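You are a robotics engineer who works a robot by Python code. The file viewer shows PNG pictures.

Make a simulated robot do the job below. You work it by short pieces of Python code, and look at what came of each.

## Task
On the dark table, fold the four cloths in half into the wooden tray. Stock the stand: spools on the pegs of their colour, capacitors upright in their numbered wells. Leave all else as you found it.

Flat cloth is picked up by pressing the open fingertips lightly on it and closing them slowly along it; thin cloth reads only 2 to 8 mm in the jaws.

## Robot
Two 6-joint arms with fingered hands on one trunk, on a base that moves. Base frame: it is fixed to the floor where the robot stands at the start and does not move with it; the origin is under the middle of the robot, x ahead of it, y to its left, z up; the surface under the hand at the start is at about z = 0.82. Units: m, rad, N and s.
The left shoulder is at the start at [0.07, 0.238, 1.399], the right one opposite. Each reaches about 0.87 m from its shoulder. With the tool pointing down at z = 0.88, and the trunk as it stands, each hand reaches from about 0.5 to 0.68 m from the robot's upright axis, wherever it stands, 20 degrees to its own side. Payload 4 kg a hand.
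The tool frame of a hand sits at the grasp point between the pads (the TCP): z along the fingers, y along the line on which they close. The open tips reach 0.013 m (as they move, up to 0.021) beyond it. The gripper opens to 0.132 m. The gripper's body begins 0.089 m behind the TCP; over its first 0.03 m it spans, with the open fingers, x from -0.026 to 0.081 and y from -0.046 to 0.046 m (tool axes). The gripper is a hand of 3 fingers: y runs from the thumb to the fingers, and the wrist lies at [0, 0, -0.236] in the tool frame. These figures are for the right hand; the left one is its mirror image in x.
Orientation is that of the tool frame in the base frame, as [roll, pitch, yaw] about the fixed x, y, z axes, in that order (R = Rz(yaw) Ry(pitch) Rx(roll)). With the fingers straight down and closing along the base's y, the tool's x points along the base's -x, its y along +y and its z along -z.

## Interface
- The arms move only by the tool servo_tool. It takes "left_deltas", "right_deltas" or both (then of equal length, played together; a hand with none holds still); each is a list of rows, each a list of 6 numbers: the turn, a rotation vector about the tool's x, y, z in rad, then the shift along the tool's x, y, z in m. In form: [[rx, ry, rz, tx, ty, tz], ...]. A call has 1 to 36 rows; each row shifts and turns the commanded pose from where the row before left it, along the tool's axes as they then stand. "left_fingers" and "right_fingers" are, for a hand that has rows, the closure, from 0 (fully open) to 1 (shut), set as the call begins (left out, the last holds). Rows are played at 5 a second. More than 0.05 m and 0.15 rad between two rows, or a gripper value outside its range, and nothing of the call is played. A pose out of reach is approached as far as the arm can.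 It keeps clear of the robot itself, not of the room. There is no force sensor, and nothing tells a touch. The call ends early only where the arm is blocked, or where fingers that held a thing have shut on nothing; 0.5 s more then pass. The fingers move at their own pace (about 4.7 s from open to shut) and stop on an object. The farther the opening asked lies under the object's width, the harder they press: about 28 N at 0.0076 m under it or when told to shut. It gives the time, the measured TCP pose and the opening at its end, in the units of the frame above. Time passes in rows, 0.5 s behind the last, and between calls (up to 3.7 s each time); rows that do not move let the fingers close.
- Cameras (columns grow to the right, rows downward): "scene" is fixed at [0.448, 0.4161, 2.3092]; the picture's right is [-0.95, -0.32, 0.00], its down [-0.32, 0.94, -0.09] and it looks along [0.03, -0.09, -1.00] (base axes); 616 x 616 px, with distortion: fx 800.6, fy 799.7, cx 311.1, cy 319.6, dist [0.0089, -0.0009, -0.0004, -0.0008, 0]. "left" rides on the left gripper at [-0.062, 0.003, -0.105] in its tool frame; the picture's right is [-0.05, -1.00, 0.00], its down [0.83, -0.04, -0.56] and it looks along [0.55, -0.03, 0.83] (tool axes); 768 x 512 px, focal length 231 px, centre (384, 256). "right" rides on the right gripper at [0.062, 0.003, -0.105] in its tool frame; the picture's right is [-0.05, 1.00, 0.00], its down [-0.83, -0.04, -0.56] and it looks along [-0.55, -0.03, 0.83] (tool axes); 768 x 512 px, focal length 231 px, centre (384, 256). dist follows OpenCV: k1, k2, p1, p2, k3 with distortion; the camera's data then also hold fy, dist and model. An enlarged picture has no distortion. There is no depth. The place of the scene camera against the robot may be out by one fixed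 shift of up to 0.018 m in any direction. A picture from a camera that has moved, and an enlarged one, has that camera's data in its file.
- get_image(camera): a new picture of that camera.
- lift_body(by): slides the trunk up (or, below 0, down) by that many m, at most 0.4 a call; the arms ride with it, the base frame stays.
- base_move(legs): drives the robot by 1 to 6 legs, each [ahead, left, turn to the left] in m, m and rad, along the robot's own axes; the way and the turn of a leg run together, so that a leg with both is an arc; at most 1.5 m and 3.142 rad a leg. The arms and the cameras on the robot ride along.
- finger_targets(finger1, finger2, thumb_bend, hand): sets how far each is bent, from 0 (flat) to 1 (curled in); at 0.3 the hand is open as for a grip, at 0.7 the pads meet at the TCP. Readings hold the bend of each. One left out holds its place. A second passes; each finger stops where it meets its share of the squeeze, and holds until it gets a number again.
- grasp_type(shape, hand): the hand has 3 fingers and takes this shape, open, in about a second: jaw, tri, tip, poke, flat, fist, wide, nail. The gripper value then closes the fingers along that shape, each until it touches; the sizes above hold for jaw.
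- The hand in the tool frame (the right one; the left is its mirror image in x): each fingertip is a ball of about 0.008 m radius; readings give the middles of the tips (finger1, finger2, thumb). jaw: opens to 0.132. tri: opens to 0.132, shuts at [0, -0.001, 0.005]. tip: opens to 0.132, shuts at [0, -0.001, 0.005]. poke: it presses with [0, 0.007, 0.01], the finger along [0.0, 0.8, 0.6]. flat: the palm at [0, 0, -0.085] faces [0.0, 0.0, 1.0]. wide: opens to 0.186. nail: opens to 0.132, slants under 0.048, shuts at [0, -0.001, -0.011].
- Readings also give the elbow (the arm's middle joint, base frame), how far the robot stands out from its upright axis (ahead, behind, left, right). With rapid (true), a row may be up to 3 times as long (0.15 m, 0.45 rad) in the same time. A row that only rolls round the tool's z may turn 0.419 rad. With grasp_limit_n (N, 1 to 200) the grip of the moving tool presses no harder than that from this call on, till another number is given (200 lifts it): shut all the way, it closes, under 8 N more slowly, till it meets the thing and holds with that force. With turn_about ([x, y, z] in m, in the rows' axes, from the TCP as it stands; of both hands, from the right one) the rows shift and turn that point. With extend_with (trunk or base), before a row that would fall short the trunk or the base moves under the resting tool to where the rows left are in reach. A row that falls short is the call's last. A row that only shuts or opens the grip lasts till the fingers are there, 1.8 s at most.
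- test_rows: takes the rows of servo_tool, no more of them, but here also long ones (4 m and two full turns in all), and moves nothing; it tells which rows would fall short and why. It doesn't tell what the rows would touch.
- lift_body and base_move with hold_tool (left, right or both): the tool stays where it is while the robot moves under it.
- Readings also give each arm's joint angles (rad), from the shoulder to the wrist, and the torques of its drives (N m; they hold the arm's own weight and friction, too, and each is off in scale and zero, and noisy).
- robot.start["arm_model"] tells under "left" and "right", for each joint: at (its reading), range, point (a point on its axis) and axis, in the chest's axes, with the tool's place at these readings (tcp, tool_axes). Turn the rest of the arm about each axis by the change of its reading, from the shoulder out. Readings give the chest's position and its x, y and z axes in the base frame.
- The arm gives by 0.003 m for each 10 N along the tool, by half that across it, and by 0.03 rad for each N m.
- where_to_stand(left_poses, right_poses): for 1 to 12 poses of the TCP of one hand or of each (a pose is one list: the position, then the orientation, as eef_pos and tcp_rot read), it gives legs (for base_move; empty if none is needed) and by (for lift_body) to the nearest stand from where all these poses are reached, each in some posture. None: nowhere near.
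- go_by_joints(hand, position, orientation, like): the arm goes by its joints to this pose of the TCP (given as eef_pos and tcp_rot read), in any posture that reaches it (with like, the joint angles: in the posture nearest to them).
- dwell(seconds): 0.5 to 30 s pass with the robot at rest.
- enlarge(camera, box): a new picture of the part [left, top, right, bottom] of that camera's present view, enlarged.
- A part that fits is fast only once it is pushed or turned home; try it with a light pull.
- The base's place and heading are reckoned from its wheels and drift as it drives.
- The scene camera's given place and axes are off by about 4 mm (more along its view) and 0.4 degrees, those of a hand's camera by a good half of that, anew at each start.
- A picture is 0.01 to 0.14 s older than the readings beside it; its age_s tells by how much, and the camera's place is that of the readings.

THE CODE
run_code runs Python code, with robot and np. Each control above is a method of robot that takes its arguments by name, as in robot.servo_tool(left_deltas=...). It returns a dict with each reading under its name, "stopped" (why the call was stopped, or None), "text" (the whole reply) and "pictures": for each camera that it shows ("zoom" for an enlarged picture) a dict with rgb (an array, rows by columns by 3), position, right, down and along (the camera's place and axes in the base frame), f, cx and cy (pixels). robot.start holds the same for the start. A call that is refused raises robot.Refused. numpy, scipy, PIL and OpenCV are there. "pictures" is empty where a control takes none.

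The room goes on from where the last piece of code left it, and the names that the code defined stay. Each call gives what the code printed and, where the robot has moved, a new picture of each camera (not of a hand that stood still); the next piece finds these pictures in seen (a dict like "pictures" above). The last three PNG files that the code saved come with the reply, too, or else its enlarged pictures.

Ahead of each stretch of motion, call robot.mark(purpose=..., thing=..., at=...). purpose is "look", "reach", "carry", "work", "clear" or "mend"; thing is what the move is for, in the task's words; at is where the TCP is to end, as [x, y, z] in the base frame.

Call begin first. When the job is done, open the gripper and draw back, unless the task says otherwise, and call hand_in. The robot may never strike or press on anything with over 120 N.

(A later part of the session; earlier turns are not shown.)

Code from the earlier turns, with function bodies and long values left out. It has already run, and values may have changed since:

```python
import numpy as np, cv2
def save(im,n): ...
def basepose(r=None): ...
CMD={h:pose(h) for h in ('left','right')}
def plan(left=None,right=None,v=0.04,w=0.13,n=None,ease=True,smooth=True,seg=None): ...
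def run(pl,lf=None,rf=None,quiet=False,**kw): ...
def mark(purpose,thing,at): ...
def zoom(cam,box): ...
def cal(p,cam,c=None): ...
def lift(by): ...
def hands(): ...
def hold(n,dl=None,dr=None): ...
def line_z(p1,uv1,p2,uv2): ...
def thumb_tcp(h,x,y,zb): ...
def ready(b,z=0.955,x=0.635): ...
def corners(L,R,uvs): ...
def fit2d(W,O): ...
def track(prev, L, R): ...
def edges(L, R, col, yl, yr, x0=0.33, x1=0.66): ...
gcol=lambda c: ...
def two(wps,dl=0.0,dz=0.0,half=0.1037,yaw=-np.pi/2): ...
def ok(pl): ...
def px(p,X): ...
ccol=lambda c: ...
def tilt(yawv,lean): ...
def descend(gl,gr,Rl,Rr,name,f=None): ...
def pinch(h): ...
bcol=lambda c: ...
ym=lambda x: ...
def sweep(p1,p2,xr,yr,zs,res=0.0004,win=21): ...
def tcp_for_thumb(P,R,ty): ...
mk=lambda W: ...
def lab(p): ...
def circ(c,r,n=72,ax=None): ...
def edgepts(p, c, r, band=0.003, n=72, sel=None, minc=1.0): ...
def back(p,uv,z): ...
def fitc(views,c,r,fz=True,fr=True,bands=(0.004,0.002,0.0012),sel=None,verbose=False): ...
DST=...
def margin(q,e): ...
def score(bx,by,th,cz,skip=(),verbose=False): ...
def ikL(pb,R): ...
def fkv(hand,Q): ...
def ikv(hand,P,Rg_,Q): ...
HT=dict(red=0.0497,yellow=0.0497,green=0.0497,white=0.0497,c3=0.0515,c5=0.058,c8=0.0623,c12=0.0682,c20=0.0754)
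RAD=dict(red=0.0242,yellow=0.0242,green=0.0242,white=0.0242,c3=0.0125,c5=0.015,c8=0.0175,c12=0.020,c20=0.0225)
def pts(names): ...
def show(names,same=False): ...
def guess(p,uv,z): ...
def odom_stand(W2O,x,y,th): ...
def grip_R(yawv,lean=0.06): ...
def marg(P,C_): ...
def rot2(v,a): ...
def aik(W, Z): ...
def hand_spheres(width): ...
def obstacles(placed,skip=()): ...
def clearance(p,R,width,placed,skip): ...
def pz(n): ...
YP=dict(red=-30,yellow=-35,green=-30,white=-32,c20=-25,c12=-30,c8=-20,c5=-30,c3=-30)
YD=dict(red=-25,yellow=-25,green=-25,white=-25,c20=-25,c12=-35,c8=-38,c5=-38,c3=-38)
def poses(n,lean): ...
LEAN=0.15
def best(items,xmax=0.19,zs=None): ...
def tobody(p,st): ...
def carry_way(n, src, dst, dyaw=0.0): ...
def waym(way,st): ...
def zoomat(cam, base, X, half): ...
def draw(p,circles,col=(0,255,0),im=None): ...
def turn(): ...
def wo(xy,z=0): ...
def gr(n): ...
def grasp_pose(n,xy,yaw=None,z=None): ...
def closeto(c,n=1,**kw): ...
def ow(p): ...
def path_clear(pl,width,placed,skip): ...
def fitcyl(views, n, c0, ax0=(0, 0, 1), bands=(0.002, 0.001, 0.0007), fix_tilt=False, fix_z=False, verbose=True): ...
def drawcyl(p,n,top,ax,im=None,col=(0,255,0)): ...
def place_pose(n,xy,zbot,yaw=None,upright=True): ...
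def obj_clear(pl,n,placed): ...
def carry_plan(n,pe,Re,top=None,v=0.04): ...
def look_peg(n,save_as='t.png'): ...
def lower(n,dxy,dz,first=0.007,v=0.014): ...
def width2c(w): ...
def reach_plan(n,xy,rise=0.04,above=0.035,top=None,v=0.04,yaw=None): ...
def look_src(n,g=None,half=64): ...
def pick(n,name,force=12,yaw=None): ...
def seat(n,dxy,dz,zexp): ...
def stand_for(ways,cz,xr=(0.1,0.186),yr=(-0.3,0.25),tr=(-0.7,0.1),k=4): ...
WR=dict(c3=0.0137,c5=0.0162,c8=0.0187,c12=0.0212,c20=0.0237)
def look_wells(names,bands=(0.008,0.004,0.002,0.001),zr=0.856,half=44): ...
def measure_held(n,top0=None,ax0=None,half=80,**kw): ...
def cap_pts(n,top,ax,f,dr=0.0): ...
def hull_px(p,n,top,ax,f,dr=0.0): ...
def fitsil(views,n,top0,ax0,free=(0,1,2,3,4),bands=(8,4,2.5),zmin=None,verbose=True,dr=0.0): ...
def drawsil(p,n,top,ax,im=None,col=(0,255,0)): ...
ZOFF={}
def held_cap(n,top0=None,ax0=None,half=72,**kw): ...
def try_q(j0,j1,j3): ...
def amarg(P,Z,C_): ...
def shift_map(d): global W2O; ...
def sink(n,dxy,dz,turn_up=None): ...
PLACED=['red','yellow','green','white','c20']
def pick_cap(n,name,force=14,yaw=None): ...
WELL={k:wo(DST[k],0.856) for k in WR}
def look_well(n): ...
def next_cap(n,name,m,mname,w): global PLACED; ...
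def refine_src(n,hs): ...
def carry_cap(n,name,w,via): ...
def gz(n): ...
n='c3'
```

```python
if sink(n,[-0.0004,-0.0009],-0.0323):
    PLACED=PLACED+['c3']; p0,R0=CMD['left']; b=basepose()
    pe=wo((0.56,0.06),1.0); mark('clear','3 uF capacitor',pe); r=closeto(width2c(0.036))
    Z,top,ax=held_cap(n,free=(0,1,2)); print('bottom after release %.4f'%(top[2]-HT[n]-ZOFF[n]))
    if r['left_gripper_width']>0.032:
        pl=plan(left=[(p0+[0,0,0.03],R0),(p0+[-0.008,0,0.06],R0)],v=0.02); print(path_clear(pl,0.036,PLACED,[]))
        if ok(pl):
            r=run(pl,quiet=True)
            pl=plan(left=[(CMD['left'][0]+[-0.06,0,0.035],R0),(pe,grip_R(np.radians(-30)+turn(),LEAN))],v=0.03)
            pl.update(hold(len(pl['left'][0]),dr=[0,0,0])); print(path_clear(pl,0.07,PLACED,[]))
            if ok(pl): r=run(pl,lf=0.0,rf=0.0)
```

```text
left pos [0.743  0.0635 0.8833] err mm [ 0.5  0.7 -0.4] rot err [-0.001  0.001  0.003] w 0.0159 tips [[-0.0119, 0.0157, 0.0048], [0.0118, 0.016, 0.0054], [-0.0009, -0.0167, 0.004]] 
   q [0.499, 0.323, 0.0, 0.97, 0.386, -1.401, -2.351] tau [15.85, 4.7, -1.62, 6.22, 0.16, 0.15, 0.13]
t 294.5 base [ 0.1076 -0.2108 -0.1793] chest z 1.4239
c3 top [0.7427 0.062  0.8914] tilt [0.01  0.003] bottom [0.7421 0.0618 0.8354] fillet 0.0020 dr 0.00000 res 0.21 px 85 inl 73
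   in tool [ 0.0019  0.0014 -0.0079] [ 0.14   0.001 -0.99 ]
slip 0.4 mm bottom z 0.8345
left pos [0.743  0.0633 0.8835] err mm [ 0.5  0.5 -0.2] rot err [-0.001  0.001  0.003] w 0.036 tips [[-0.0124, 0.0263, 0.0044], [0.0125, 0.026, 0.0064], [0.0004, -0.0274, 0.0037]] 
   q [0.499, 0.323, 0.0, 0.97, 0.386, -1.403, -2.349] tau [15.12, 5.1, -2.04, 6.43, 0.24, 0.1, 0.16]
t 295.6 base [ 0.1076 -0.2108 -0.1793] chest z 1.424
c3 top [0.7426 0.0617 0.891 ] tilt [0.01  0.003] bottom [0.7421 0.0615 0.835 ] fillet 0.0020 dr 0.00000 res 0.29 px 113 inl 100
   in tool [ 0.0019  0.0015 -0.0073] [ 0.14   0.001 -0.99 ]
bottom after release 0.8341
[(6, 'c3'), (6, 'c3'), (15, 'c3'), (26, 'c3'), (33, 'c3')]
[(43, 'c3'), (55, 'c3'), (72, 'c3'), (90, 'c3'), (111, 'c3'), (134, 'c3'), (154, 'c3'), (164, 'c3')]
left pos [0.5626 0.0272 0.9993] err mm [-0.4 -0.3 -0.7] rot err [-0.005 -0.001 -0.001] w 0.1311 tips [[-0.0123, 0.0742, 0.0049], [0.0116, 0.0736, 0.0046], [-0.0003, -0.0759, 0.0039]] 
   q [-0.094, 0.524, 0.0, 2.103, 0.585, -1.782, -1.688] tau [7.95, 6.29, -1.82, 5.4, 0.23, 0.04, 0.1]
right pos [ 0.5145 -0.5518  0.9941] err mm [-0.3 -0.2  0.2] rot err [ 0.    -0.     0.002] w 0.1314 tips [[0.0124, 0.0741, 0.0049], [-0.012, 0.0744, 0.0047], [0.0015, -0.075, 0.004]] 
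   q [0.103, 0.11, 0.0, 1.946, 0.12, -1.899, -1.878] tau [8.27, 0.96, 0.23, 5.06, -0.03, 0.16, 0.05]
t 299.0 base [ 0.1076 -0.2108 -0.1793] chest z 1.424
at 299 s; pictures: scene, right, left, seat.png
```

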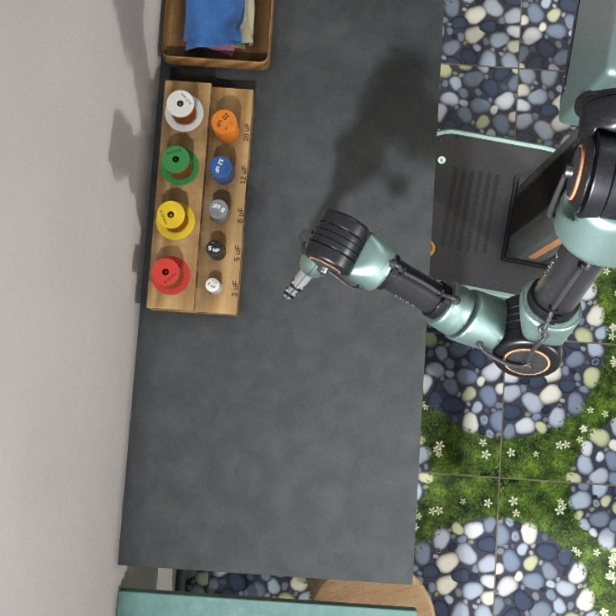

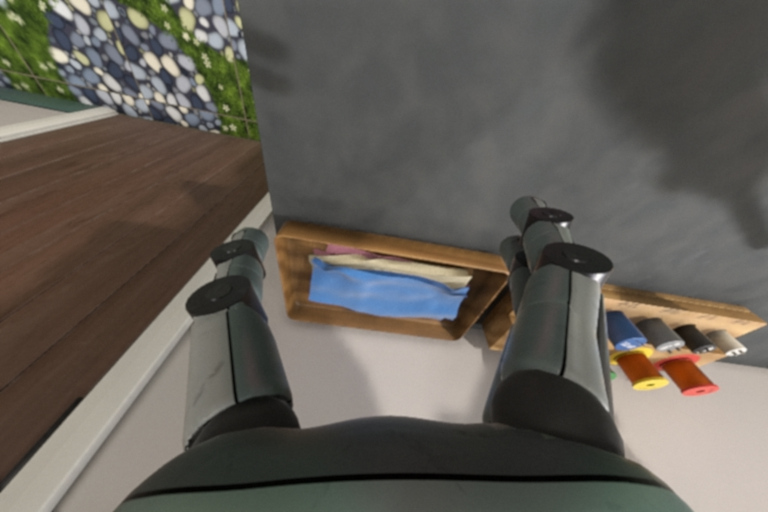

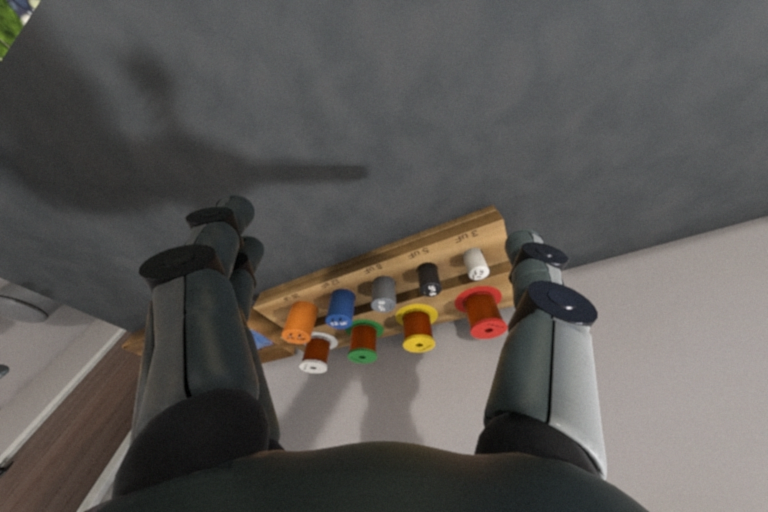

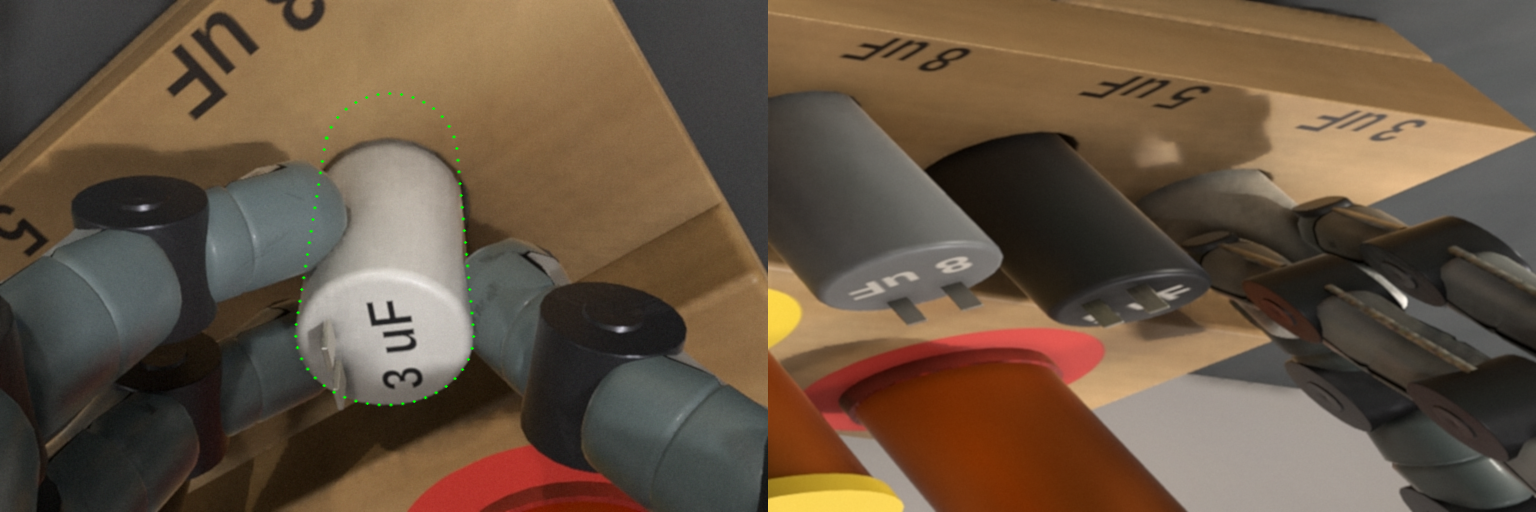

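```python
L,R=hands()
Z=cal(zoom('left',(270,200,540,380)),'left'); im=Z['rgb'].copy()
for k in WR: im=draw(Z,[np.r_[WELL[k][:2],0.834+HT[k],RAD[k]]],im=im)
for k in ('red','yellow','green','white'): im=draw(Z,[np.r_[wo(DST[k])[:2],0.8765+HT[k],RAD[k]]],im=im)
save(np.hstack([Z['rgb'][::-1,::-1],im[::-1,::-1]]).copy(),'final_stand.png')
Zr=zoom('right',(270,200,510,360)); Zs=zoom('scene',(90,70,340,320))
save(Zr['rgb'][::-1,::-1].copy(),'final_tray.png'); save(Zs['rgb'],'final_top.png')
```

```text
at 299 s; pictures: final_stand.png, final_tray.png, final_top.png
```

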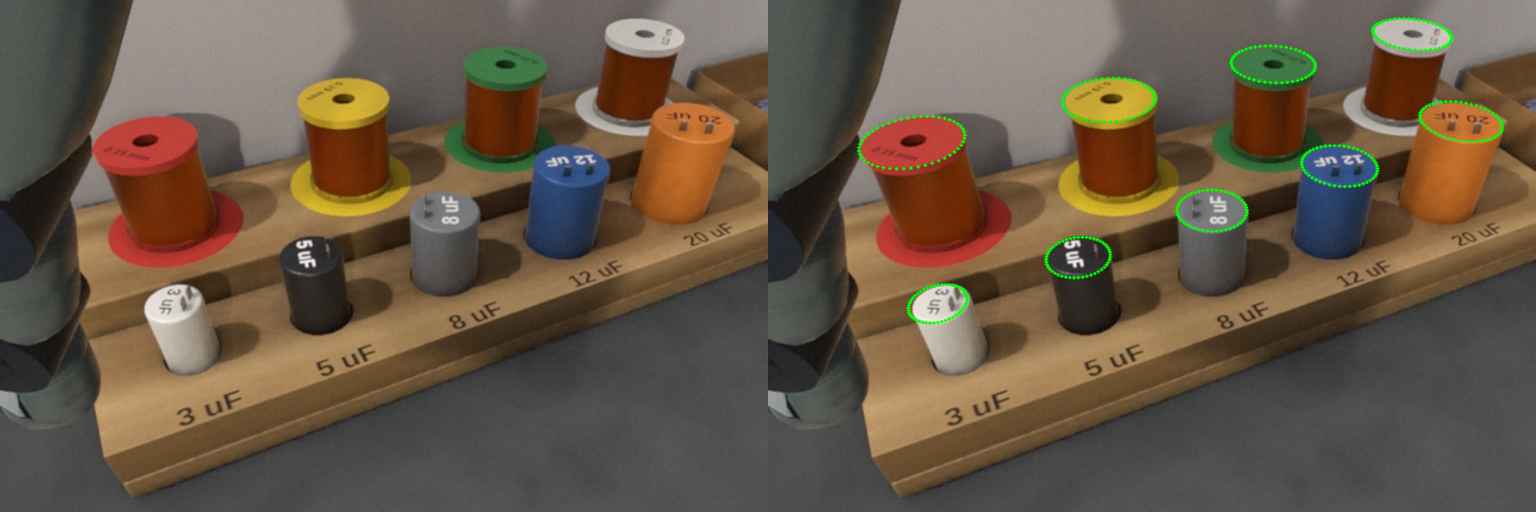

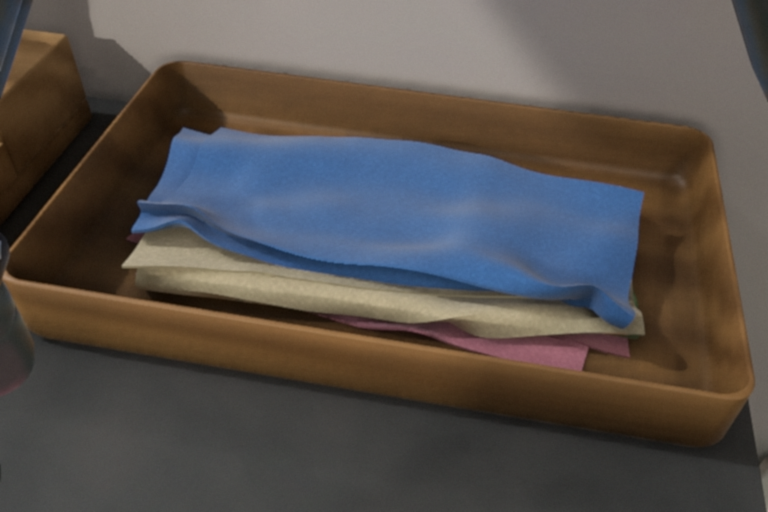

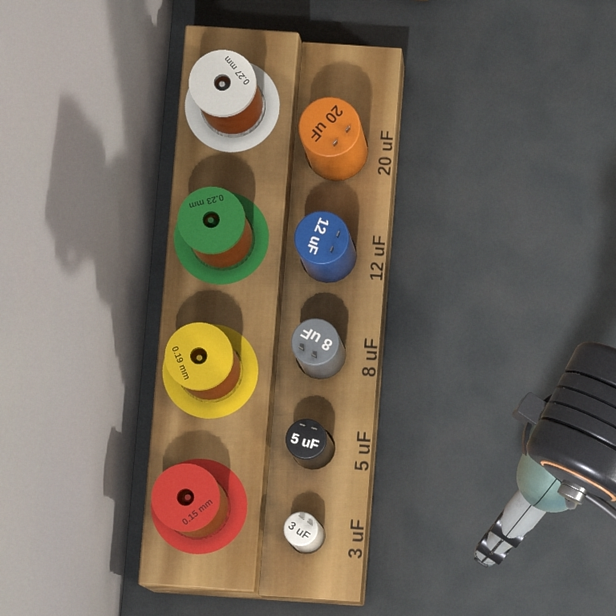

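Request:
hand_in()

```text
Handed in.
```

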